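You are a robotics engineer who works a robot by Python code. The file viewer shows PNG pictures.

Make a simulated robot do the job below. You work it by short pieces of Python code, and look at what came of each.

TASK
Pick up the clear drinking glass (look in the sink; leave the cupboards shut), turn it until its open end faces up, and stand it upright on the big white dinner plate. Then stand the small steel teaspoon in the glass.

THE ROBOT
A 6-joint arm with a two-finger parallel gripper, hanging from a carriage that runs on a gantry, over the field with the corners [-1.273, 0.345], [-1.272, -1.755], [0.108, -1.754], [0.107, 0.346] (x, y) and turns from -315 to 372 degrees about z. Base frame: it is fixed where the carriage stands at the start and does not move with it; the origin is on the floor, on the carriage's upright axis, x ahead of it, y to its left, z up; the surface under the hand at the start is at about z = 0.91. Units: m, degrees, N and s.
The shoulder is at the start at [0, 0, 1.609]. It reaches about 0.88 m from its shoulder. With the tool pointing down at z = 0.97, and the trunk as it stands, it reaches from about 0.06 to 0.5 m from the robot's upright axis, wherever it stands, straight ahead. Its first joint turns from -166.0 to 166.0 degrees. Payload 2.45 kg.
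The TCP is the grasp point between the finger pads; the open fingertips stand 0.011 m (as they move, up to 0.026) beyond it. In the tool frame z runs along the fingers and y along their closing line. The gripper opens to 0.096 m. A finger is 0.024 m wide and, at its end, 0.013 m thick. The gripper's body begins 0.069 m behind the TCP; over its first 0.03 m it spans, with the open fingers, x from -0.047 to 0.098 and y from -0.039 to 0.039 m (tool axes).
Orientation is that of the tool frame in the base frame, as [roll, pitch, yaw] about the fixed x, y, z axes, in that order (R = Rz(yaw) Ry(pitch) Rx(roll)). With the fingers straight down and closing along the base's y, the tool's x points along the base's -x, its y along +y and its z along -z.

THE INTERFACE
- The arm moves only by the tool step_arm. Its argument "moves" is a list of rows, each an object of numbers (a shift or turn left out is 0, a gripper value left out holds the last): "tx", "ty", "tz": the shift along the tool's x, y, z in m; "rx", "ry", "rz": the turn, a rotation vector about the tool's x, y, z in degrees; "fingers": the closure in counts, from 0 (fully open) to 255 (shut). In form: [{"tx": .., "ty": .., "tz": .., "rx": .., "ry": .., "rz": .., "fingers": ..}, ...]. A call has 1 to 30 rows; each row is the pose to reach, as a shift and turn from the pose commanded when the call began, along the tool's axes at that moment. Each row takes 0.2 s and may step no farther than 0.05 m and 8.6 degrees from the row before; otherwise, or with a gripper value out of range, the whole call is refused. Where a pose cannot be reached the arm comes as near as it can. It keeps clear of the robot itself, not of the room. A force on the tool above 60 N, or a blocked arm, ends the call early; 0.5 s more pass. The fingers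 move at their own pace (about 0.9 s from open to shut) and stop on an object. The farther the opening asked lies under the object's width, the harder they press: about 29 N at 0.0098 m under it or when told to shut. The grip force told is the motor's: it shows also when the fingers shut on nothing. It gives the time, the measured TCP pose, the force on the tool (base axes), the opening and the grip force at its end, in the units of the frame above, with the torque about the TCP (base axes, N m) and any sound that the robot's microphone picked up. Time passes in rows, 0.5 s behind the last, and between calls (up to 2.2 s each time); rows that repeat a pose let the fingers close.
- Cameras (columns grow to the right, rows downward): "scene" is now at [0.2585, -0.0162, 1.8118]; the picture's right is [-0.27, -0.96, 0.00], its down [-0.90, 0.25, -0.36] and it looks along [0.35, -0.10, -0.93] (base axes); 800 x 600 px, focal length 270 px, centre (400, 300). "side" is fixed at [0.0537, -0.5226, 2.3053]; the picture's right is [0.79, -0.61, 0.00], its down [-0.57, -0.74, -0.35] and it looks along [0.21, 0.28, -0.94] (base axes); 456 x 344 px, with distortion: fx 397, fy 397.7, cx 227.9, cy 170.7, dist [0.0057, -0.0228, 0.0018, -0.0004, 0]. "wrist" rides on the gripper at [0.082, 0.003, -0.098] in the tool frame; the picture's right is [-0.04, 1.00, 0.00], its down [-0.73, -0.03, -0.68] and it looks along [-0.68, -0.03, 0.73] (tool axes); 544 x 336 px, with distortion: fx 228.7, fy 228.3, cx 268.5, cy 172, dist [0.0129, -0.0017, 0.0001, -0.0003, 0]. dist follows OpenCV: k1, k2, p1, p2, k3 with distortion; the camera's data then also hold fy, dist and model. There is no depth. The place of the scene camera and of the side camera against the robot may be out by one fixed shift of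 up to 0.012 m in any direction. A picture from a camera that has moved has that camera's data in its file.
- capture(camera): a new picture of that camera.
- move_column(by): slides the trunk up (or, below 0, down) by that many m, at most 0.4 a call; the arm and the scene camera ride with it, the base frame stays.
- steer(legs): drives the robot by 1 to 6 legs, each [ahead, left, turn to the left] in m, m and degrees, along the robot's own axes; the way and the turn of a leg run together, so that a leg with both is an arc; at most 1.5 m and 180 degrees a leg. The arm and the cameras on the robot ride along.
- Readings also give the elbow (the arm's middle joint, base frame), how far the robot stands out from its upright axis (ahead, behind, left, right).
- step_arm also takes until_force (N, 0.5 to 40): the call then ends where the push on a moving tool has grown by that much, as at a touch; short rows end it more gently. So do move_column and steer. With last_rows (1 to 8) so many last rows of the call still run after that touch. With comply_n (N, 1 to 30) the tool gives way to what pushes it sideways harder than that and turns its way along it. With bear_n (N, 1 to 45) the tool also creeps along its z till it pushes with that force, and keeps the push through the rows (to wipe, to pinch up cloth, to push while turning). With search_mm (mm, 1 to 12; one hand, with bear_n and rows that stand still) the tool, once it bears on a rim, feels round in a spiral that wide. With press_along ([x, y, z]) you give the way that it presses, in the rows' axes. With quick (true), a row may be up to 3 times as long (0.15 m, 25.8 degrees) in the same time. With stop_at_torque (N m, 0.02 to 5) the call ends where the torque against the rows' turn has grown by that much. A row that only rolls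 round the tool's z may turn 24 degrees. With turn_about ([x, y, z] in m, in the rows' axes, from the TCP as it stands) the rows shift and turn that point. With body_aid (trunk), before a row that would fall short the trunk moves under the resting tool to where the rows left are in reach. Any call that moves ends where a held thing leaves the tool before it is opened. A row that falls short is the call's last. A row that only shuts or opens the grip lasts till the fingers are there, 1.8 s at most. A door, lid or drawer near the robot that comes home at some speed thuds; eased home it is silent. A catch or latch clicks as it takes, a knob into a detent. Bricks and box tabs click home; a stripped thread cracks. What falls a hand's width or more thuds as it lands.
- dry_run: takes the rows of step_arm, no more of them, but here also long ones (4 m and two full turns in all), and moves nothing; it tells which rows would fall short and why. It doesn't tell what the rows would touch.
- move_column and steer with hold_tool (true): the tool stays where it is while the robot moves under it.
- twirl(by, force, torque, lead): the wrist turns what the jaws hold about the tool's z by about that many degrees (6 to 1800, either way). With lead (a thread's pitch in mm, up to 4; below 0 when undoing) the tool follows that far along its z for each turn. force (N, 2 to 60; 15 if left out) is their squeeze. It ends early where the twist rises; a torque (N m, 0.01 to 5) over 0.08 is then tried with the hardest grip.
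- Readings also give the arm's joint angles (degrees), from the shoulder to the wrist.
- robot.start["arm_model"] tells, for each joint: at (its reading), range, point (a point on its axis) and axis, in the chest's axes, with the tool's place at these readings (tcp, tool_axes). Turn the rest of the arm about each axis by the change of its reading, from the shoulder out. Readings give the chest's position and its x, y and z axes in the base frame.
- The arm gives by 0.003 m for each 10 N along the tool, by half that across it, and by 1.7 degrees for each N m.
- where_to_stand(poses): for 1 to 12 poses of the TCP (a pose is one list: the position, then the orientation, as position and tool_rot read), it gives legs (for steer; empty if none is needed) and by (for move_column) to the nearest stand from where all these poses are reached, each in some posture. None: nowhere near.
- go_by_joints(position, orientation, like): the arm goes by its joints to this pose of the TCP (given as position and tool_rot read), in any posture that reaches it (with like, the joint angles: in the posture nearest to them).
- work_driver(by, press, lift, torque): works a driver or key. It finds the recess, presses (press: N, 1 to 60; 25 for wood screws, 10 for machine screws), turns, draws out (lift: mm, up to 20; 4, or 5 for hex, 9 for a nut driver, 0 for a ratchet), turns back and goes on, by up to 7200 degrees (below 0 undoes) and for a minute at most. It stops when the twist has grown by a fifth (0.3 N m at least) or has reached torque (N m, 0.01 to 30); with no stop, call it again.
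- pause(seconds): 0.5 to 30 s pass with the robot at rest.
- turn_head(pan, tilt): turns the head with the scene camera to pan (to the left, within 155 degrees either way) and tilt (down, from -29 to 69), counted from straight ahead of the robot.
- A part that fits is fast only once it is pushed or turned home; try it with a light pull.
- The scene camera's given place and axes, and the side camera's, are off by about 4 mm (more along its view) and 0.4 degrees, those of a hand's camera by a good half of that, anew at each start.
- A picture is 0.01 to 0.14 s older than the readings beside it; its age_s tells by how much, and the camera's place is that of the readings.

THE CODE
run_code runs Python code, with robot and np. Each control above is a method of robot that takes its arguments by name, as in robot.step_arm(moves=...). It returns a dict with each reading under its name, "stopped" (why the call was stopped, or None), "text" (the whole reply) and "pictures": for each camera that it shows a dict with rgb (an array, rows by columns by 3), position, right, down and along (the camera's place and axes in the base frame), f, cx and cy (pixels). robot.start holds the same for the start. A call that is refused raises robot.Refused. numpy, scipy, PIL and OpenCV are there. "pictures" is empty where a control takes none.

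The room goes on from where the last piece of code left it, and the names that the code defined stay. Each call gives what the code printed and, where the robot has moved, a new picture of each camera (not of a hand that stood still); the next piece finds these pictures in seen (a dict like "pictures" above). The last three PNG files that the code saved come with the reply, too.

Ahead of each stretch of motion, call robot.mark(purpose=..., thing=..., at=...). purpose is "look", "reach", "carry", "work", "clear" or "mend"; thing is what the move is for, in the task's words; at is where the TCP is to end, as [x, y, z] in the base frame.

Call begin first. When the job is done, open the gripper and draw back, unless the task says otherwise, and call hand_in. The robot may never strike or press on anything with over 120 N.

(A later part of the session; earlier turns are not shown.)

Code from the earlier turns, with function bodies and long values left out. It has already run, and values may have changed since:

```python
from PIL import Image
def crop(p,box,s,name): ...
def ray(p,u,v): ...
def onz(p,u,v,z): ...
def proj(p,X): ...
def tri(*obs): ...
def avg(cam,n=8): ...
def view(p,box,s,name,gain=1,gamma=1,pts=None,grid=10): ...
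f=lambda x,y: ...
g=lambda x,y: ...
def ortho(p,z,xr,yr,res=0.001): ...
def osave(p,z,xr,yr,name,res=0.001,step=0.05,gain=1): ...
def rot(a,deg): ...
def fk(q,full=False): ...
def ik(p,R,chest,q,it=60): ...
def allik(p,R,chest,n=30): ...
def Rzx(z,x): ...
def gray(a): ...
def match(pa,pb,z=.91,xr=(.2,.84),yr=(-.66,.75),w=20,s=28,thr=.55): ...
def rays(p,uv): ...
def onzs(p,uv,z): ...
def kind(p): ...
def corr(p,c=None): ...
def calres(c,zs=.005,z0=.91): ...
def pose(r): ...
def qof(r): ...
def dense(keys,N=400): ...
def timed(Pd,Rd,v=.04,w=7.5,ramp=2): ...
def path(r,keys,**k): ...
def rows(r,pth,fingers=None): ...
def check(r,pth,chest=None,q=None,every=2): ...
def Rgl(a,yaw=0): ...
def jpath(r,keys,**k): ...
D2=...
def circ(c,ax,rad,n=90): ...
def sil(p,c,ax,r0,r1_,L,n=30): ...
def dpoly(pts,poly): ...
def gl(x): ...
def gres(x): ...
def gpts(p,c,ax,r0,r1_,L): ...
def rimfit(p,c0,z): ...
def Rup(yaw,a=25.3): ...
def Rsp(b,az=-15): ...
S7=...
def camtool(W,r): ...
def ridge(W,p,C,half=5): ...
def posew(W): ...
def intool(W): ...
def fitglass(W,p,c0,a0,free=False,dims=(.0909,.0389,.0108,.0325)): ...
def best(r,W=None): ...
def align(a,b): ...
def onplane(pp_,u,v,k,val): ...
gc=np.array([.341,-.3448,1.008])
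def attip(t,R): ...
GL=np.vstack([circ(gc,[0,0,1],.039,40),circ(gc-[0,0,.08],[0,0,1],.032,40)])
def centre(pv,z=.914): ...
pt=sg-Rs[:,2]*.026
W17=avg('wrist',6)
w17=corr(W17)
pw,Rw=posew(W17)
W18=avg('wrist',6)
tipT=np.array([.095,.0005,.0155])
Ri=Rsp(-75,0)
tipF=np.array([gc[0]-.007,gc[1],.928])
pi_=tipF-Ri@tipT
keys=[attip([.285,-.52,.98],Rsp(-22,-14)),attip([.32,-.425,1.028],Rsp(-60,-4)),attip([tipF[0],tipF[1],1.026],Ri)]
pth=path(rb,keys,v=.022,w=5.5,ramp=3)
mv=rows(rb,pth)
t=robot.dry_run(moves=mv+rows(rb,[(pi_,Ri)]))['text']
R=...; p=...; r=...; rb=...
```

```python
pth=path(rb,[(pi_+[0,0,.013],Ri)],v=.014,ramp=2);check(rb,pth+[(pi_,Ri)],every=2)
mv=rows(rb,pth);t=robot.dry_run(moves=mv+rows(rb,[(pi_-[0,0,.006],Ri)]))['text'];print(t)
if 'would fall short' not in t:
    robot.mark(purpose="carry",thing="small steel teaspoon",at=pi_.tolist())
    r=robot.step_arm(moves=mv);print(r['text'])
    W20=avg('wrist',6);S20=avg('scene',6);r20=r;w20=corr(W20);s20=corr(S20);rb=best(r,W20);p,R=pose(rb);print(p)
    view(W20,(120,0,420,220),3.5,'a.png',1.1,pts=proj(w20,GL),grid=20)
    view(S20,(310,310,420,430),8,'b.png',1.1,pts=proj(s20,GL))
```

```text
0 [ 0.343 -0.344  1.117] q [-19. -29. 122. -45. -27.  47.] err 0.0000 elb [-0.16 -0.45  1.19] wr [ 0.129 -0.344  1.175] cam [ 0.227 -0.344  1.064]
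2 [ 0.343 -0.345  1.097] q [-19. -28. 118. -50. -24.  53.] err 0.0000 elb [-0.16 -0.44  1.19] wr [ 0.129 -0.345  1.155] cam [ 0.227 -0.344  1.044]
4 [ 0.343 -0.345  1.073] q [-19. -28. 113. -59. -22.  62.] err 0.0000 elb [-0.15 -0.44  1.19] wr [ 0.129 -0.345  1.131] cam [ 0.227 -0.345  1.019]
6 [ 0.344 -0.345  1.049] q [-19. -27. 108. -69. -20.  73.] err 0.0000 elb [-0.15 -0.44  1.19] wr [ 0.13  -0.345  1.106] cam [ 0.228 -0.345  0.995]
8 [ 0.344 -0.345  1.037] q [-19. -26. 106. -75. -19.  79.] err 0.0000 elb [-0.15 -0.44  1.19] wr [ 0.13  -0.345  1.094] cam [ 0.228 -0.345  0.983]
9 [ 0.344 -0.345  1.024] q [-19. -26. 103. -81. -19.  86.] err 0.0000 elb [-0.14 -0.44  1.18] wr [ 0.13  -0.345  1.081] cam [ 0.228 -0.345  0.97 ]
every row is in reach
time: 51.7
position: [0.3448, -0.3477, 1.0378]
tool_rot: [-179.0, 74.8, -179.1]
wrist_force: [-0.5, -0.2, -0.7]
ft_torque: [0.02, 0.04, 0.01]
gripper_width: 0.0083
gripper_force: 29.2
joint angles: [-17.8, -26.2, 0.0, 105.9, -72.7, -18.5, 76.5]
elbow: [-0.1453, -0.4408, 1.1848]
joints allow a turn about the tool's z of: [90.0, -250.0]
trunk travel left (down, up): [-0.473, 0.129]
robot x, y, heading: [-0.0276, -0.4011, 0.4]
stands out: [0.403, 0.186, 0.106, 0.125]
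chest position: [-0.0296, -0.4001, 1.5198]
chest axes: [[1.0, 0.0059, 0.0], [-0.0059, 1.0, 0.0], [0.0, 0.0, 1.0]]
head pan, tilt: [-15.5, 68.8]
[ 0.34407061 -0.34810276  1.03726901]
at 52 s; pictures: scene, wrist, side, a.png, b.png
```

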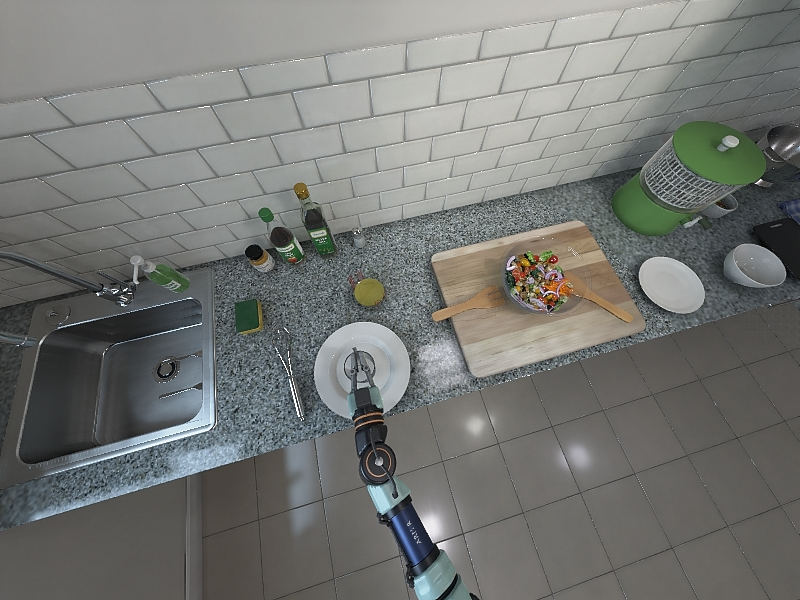

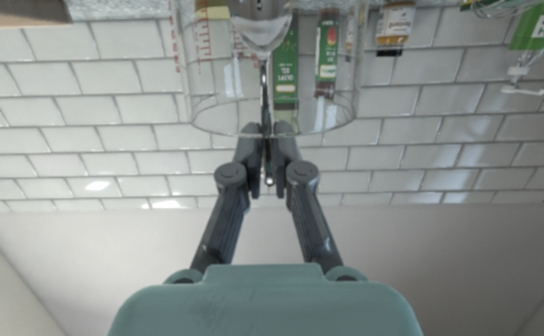

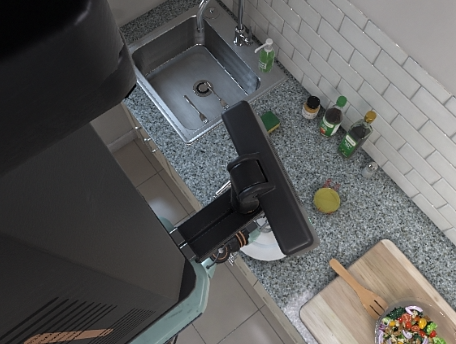

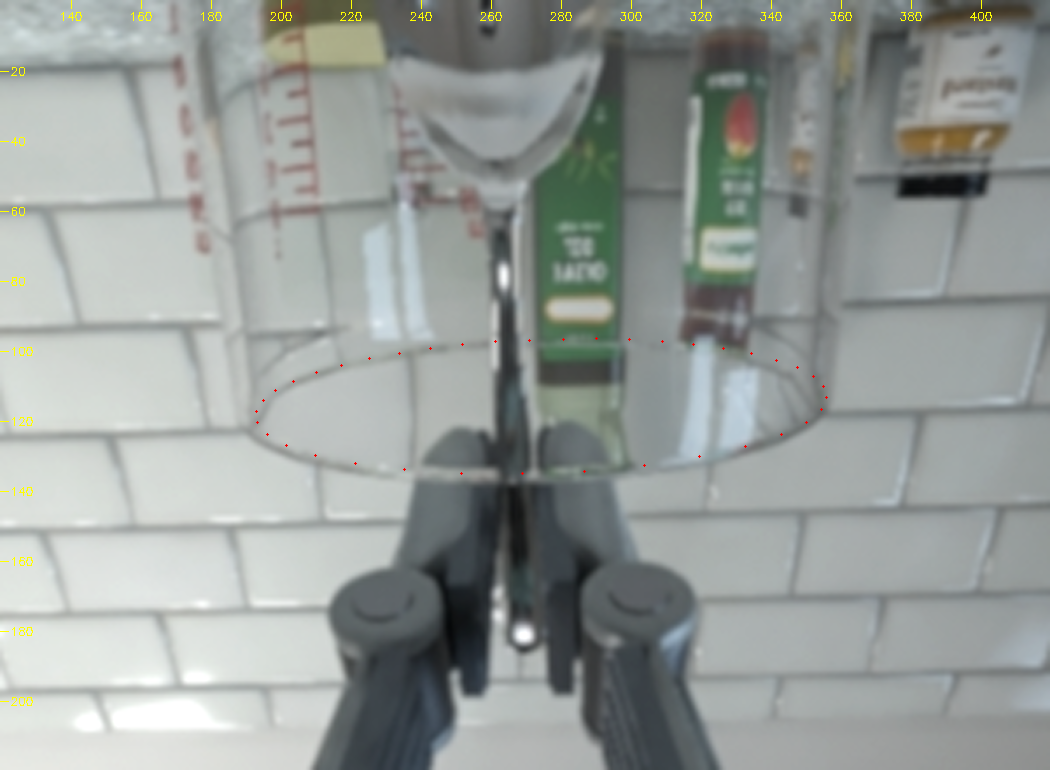

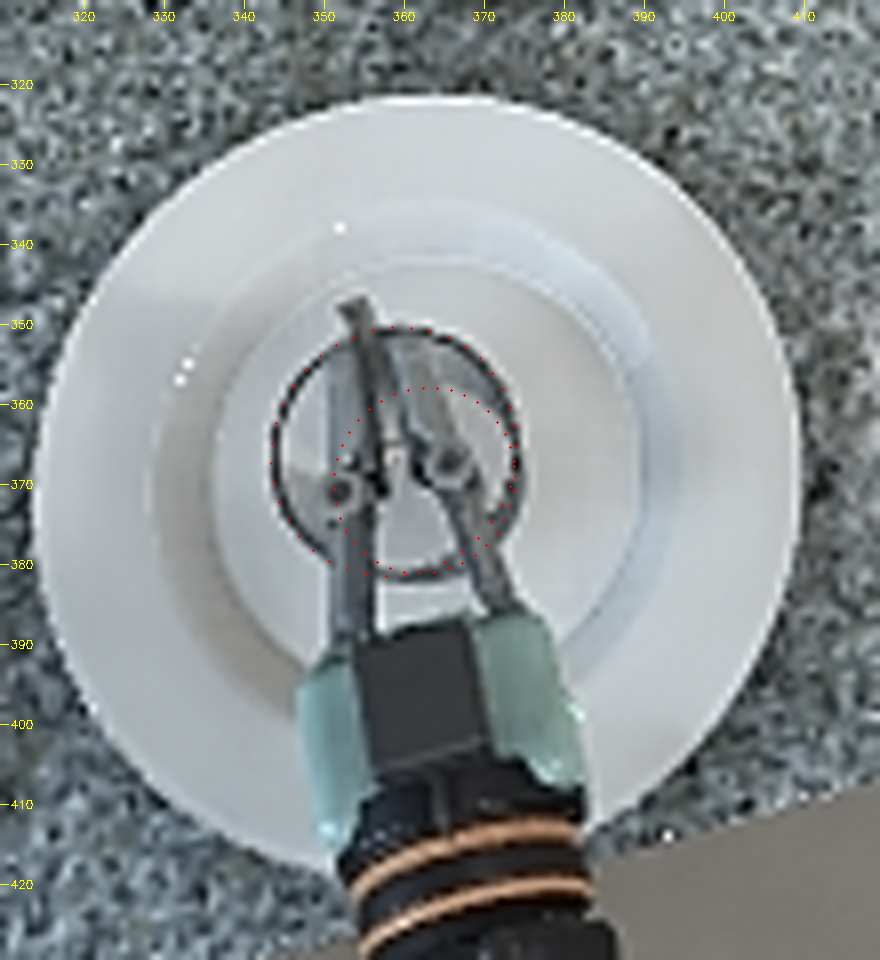

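```python
robot.mark(purpose="carry",thing="small steel teaspoon",at=pi_.tolist())
r=robot.step_arm(moves=rows(rb,[(p+[0,.003*min(1,i/6),-.0015*i],R) for i in range(1,12)]),until_force=2);print(r['text'])
W21=avg('wrist',6);S21=avg('scene',6);r21=r;w21=corr(W21);rb=best(r,W21);p,R=pose(rb);print(p,'tip',p+R@tipT)
view(W21,(120,0,420,220),3.5,'a.png',1.1,pts=proj(w21,GL),grid=20)
view(S21,(310,310,420,430),8,'b.png',1.1,pts=proj(corr(S21),GL))
```

```text
time: 54.0
position: [0.3451, -0.342, 1.0278]
tool_rot: [-178.5, 75.1, -178.7]
wrist_force: [0.8, 1.4, 1.0]
ft_torque: [-0.03, -0.01, 0.03]
gripper_width: 0.0083
gripper_force: 29.2
joint angles: [-19.4, -25.5, 0.0, 103.2, -80.2, -19.6, 84.6]
elbow: [-0.1427, -0.4403, 1.1848]
joints allow a turn about the tool's z of: [90.0, -260.0]
trunk travel left (down, up): [-0.473, 0.129]
robot x, y, heading: [-0.0276, -0.4011, 0.4]
stands out: [0.403, 0.182, 0.106, 0.125]
chest position: [-0.0296, -0.4001, 1.5198]
chest axes: [[1.0, 0.0059, 0.0001], [-0.0059, 1.0, 0.0], [-0.0001, 0.0, 1.0]]
head pan, tilt: [-15.5, 68.8]
stopped in row 9: the force on the tool changed by as much as was asked; the commanded pose now lies on the row's line, as far along as the tool got
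[ 0.34476888 -0.34286301  1.02757429] tip [ 0.33536618 -0.34295086  0.93177721]
at 54 s; pictures: scene, wrist, side, a.png, b.png
```

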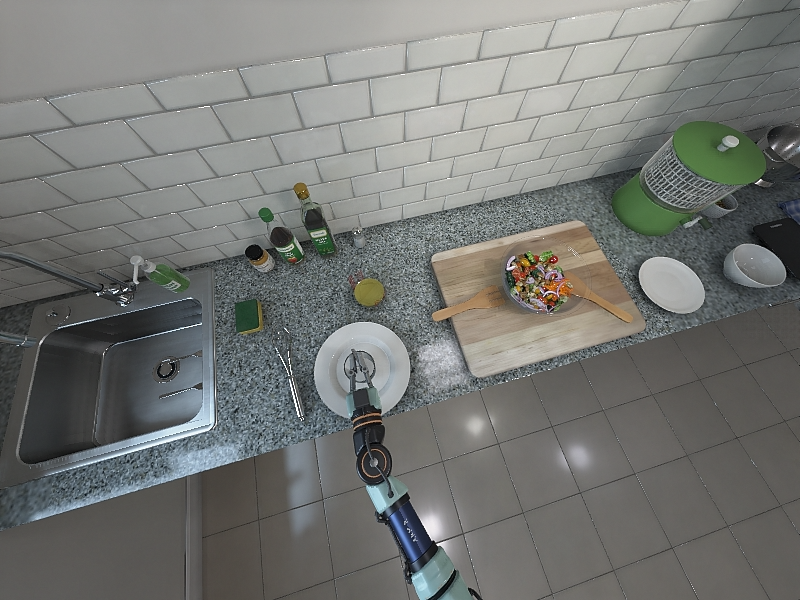

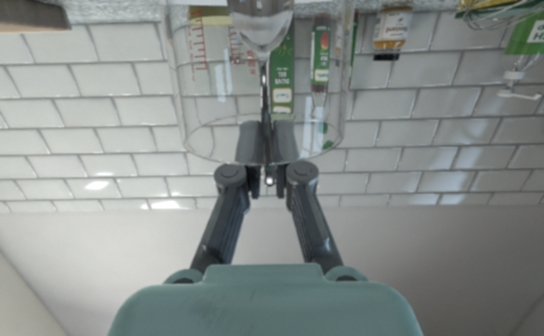

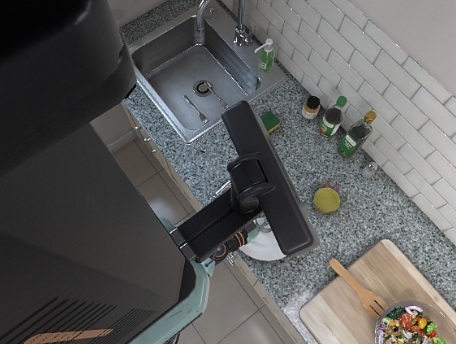

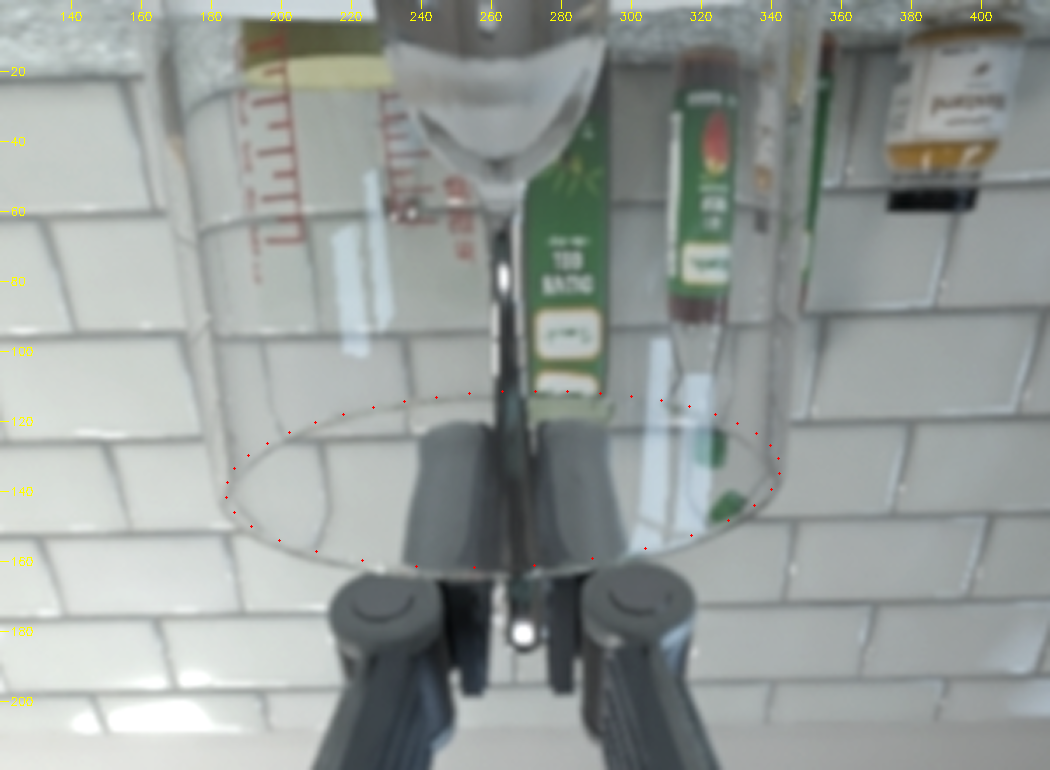

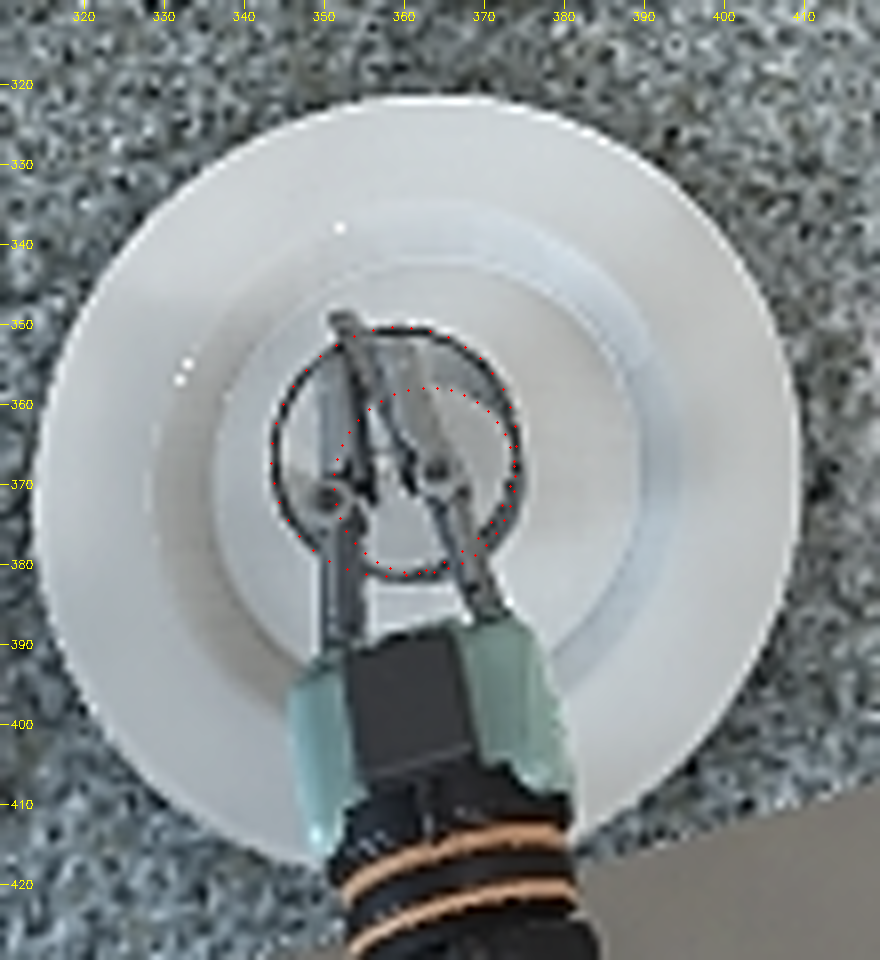

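```python
robot.mark(purpose="clear",thing="small steel teaspoon",at=[.27,-.345,1.14])
r=robot.step_arm(moves=[{'fingers':228},{'fingers':210},{'fingers':210}]);print(r['text'])
W22=avg('wrist',6);S22=avg('scene',6);r22=r;w22=corr(W22);rb=best(r,W22);p,R=pose(rb)
view(W22,(120,0,420,220),3.5,'a.png',1.1,pts=proj(w22,GL),grid=20)
view(S22,(310,310,420,430),8,'b.png',1.1,pts=proj(corr(S22),GL))
```

```text
time: 54.9
position: [0.3445, -0.3431, 1.026]
tool_rot: [-178.5, 75.1, -178.7]
wrist_force: [-0.5, -0.1, -0.5]
mean force: [0.22, 0.1, 0.05]
ft_torque: [0.03, 0.01, 0.01]
gripper_width: 0.0174
gripper_force: 0.1
joint angles: [-19.4, -25.5, 0.0, 103.2, -80.4, -19.6, 84.8]
elbow: [-0.1402, -0.4392, 1.1822]
joints allow a turn about the tool's z of: [90.0, -260.0]
trunk travel left (down, up): [-0.473, 0.129]
robot x, y, heading: [-0.0276, -0.4011, 0.4]
stands out: [0.403, 0.183, 0.106, 0.125]
chest position: [-0.0297, -0.4001, 1.5198]
chest axes: [[1.0, 0.0059, 0.0], [-0.0059, 1.0, 0.0], [0.0, 0.0, 1.0]]
head pan, tilt: [-15.5, 68.8]
at 55 s; pictures: scene, wrist, side, a.png, b.png
```

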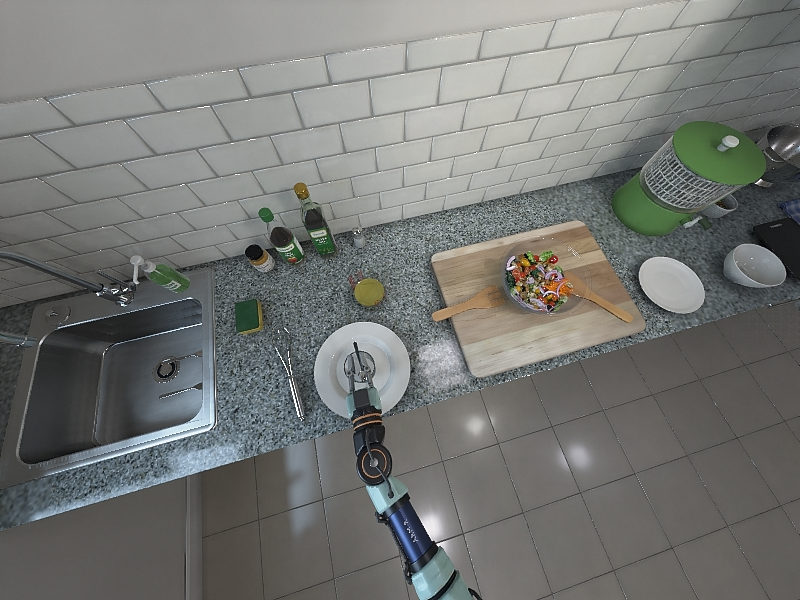

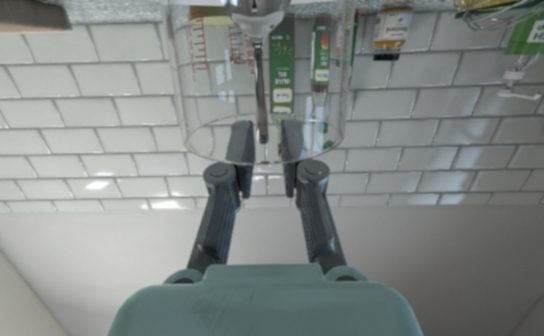

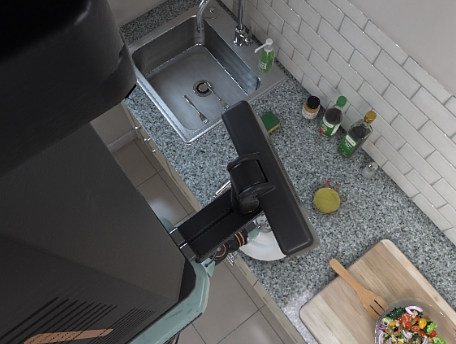

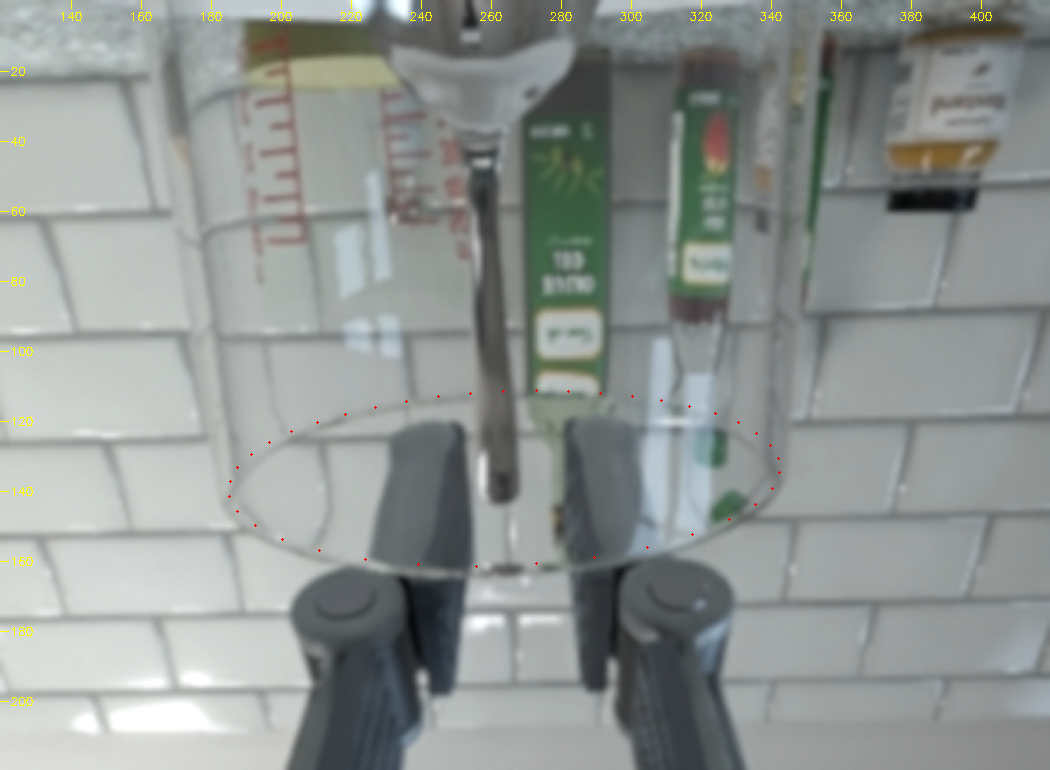

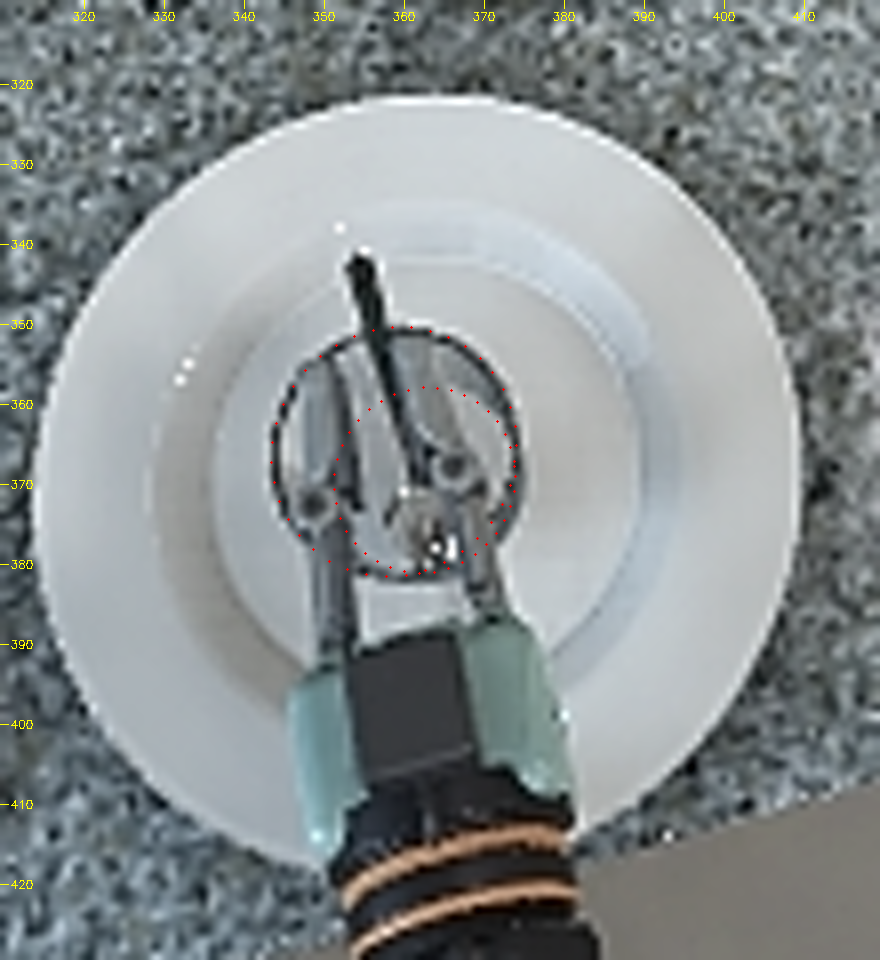

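```python
pe=np.array([.31,-.385,1.17])
pth=path(rb,[(p+[-.007,0,.025],R),(pe,R)],v=.025,ramp=3);check(rb,pth,every=3)
mv=rows(rb,pth,fingers=lambda i,n:210 if i<3 else max(0,210-(i-2)*55));t=robot.dry_run(moves=mv)['text'];print(t)
if 'would fall short' not in t:
    robot.mark(purpose="clear",thing="small steel teaspoon",at=pe.tolist())
    r=robot.step_arm(moves=mv);print(r['text'])
    S23=avg('scene',6);D23=avg('side',6)
    view(S23,(310,310,420,430),8,'a.png',1.1,pts=proj(corr(S23),GL))
    Image.fromarray(np.clip(np.abs(S23['rgb'].astype(int)-S7['rgb'])*3,0,255).astype(np.uint8)).save('b.png')
    Image.fromarray(np.hstack([D2['rgb'][:180,110:400],D23['rgb'][:180,110:400]])).resize((1450,450),Image.BICUBIC).save('c.png')
```

```text
0 [ 0.343 -0.343  1.032] q [-20. -26. 104. -78. -20.  82.] err 0.0000 elb [-0.14 -0.44  1.19] wr [ 0.129 -0.342  1.089] cam [ 0.227 -0.343  0.978]
3 [ 0.33  -0.346  1.081] q [-21. -30. 116. -61. -23.  64.] err 0.0000 elb [-0.17 -0.45  1.19] wr [ 0.116 -0.345  1.138] cam [ 0.214 -0.346  1.027]
6 [ 0.316 -0.368  1.142] q [-14. -35. 130. -35. -25.  36.] err 0.0000 elb [-0.2  -0.44  1.21] wr [ 0.101 -0.367  1.199] cam [ 0.2   -0.368  1.088]
9 [ 0.31  -0.385  1.17 ] q [ -7. -36. 136. -17. -26.  17.] err 0.0000 elb [-0.21 -0.42  1.21] wr [ 0.096 -0.384  1.227] cam [ 0.194 -0.385  1.116]
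every row is in reach
time: 57.3
position: [0.3103, -0.3856, 1.1694]
tool_rot: [-178.3, 75.1, -178.3]
wrist_force: [-0.4, 0.3, 0.0]
ft_torque: [0.0, 0.01, -0.04]
gripper_width: 0.096
gripper_force: 0.1
joint angles: [-6.2, -36.1, 0.0, 135.8, -15.1, -25.5, 15.0]
elbow: [-0.207, -0.4209, 1.2092]
joints allow a turn about the tool's z of: [160.0, -190.0]
trunk travel left (down, up): [-0.473, 0.129]
robot x, y, heading: [-0.0276, -0.4011, 0.4]
stands out: [0.354, 0.244, 0.106, 0.125]
chest position: [-0.0297, -0.4001, 1.5198]
chest axes: [[1.0, 0.0059, -0.0001], [-0.0059, 1.0, 0.0], [0.0001, 0.0, 1.0]]
head pan, tilt: [-15.5, 68.8]
at 57 s; pictures: scene, wrist, side, a.png, b.png, c.png
```

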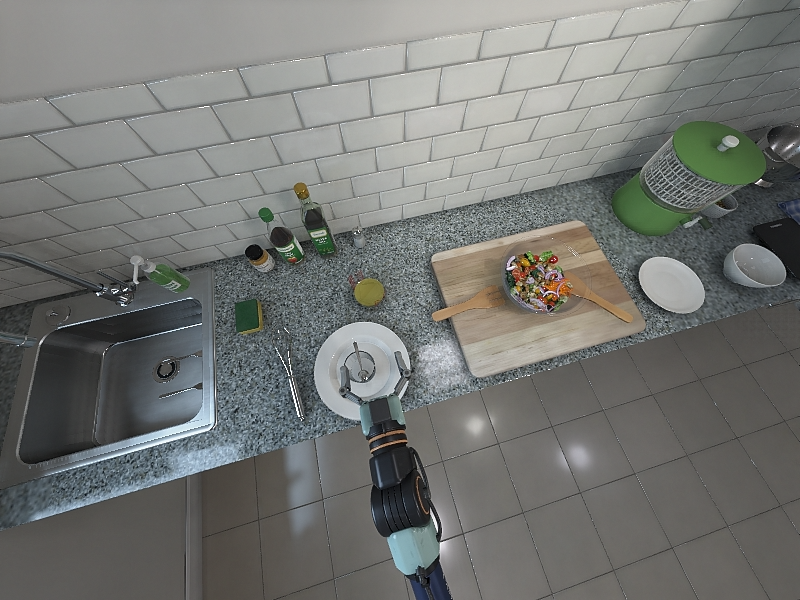

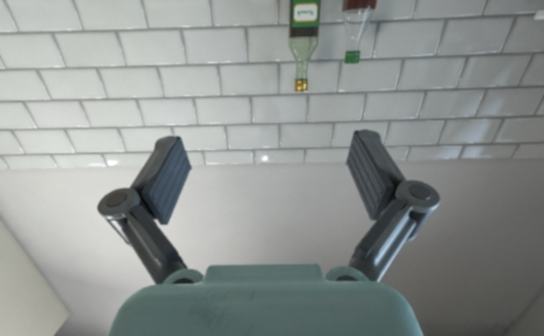

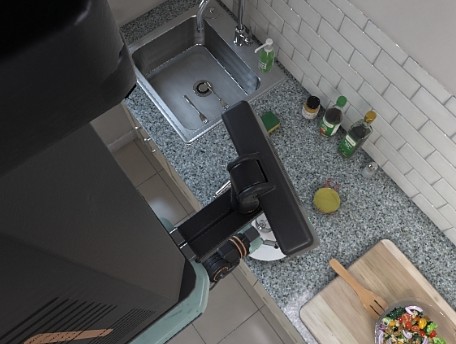

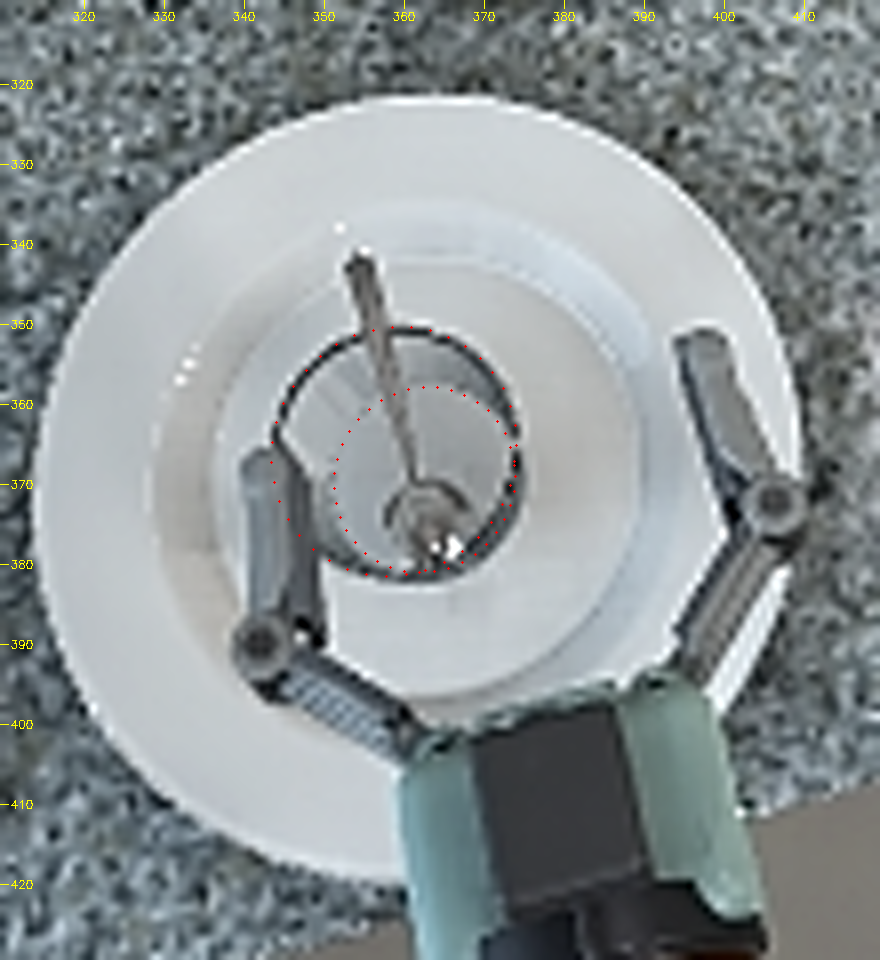

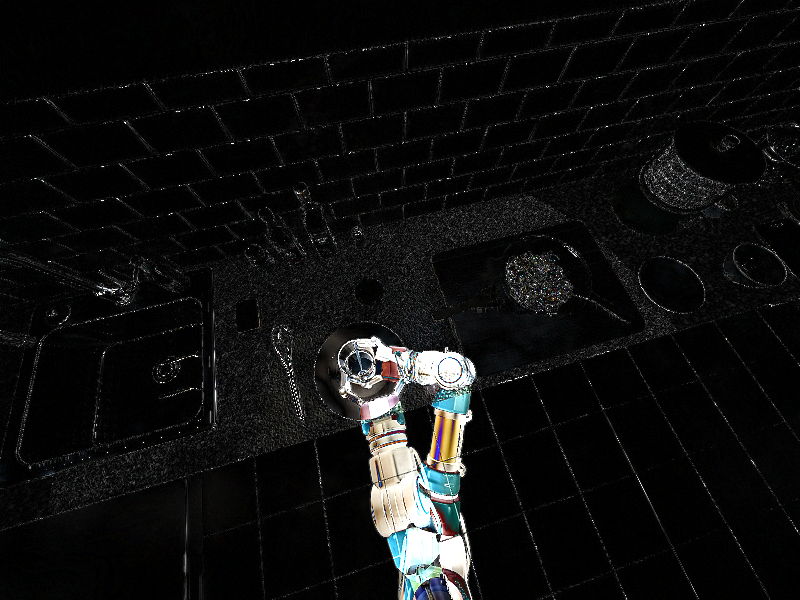

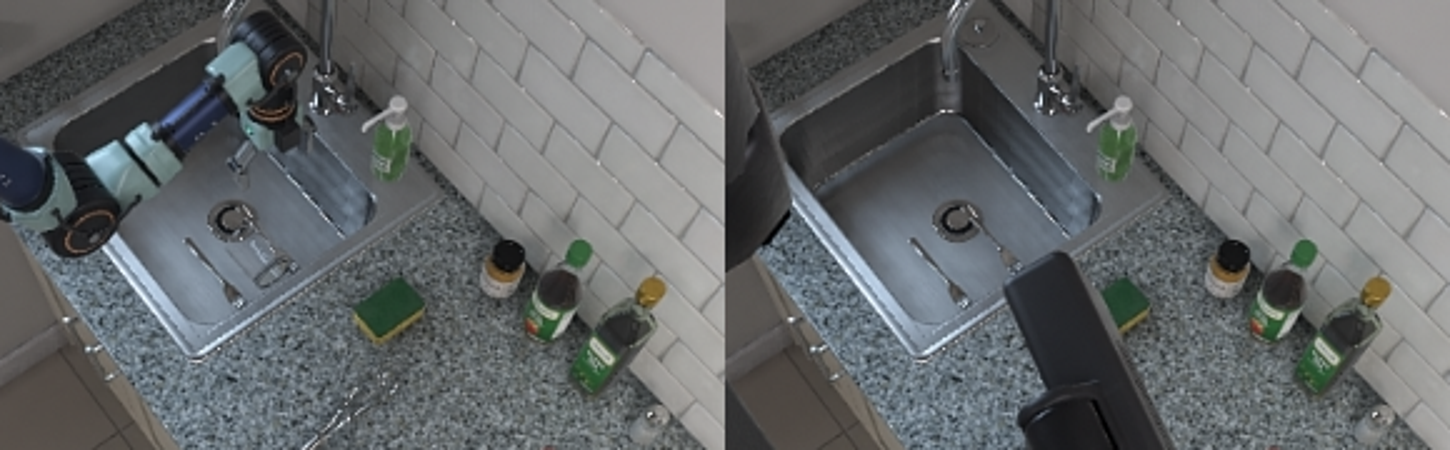

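Request:
hand_in()

```text
Handed in.
```

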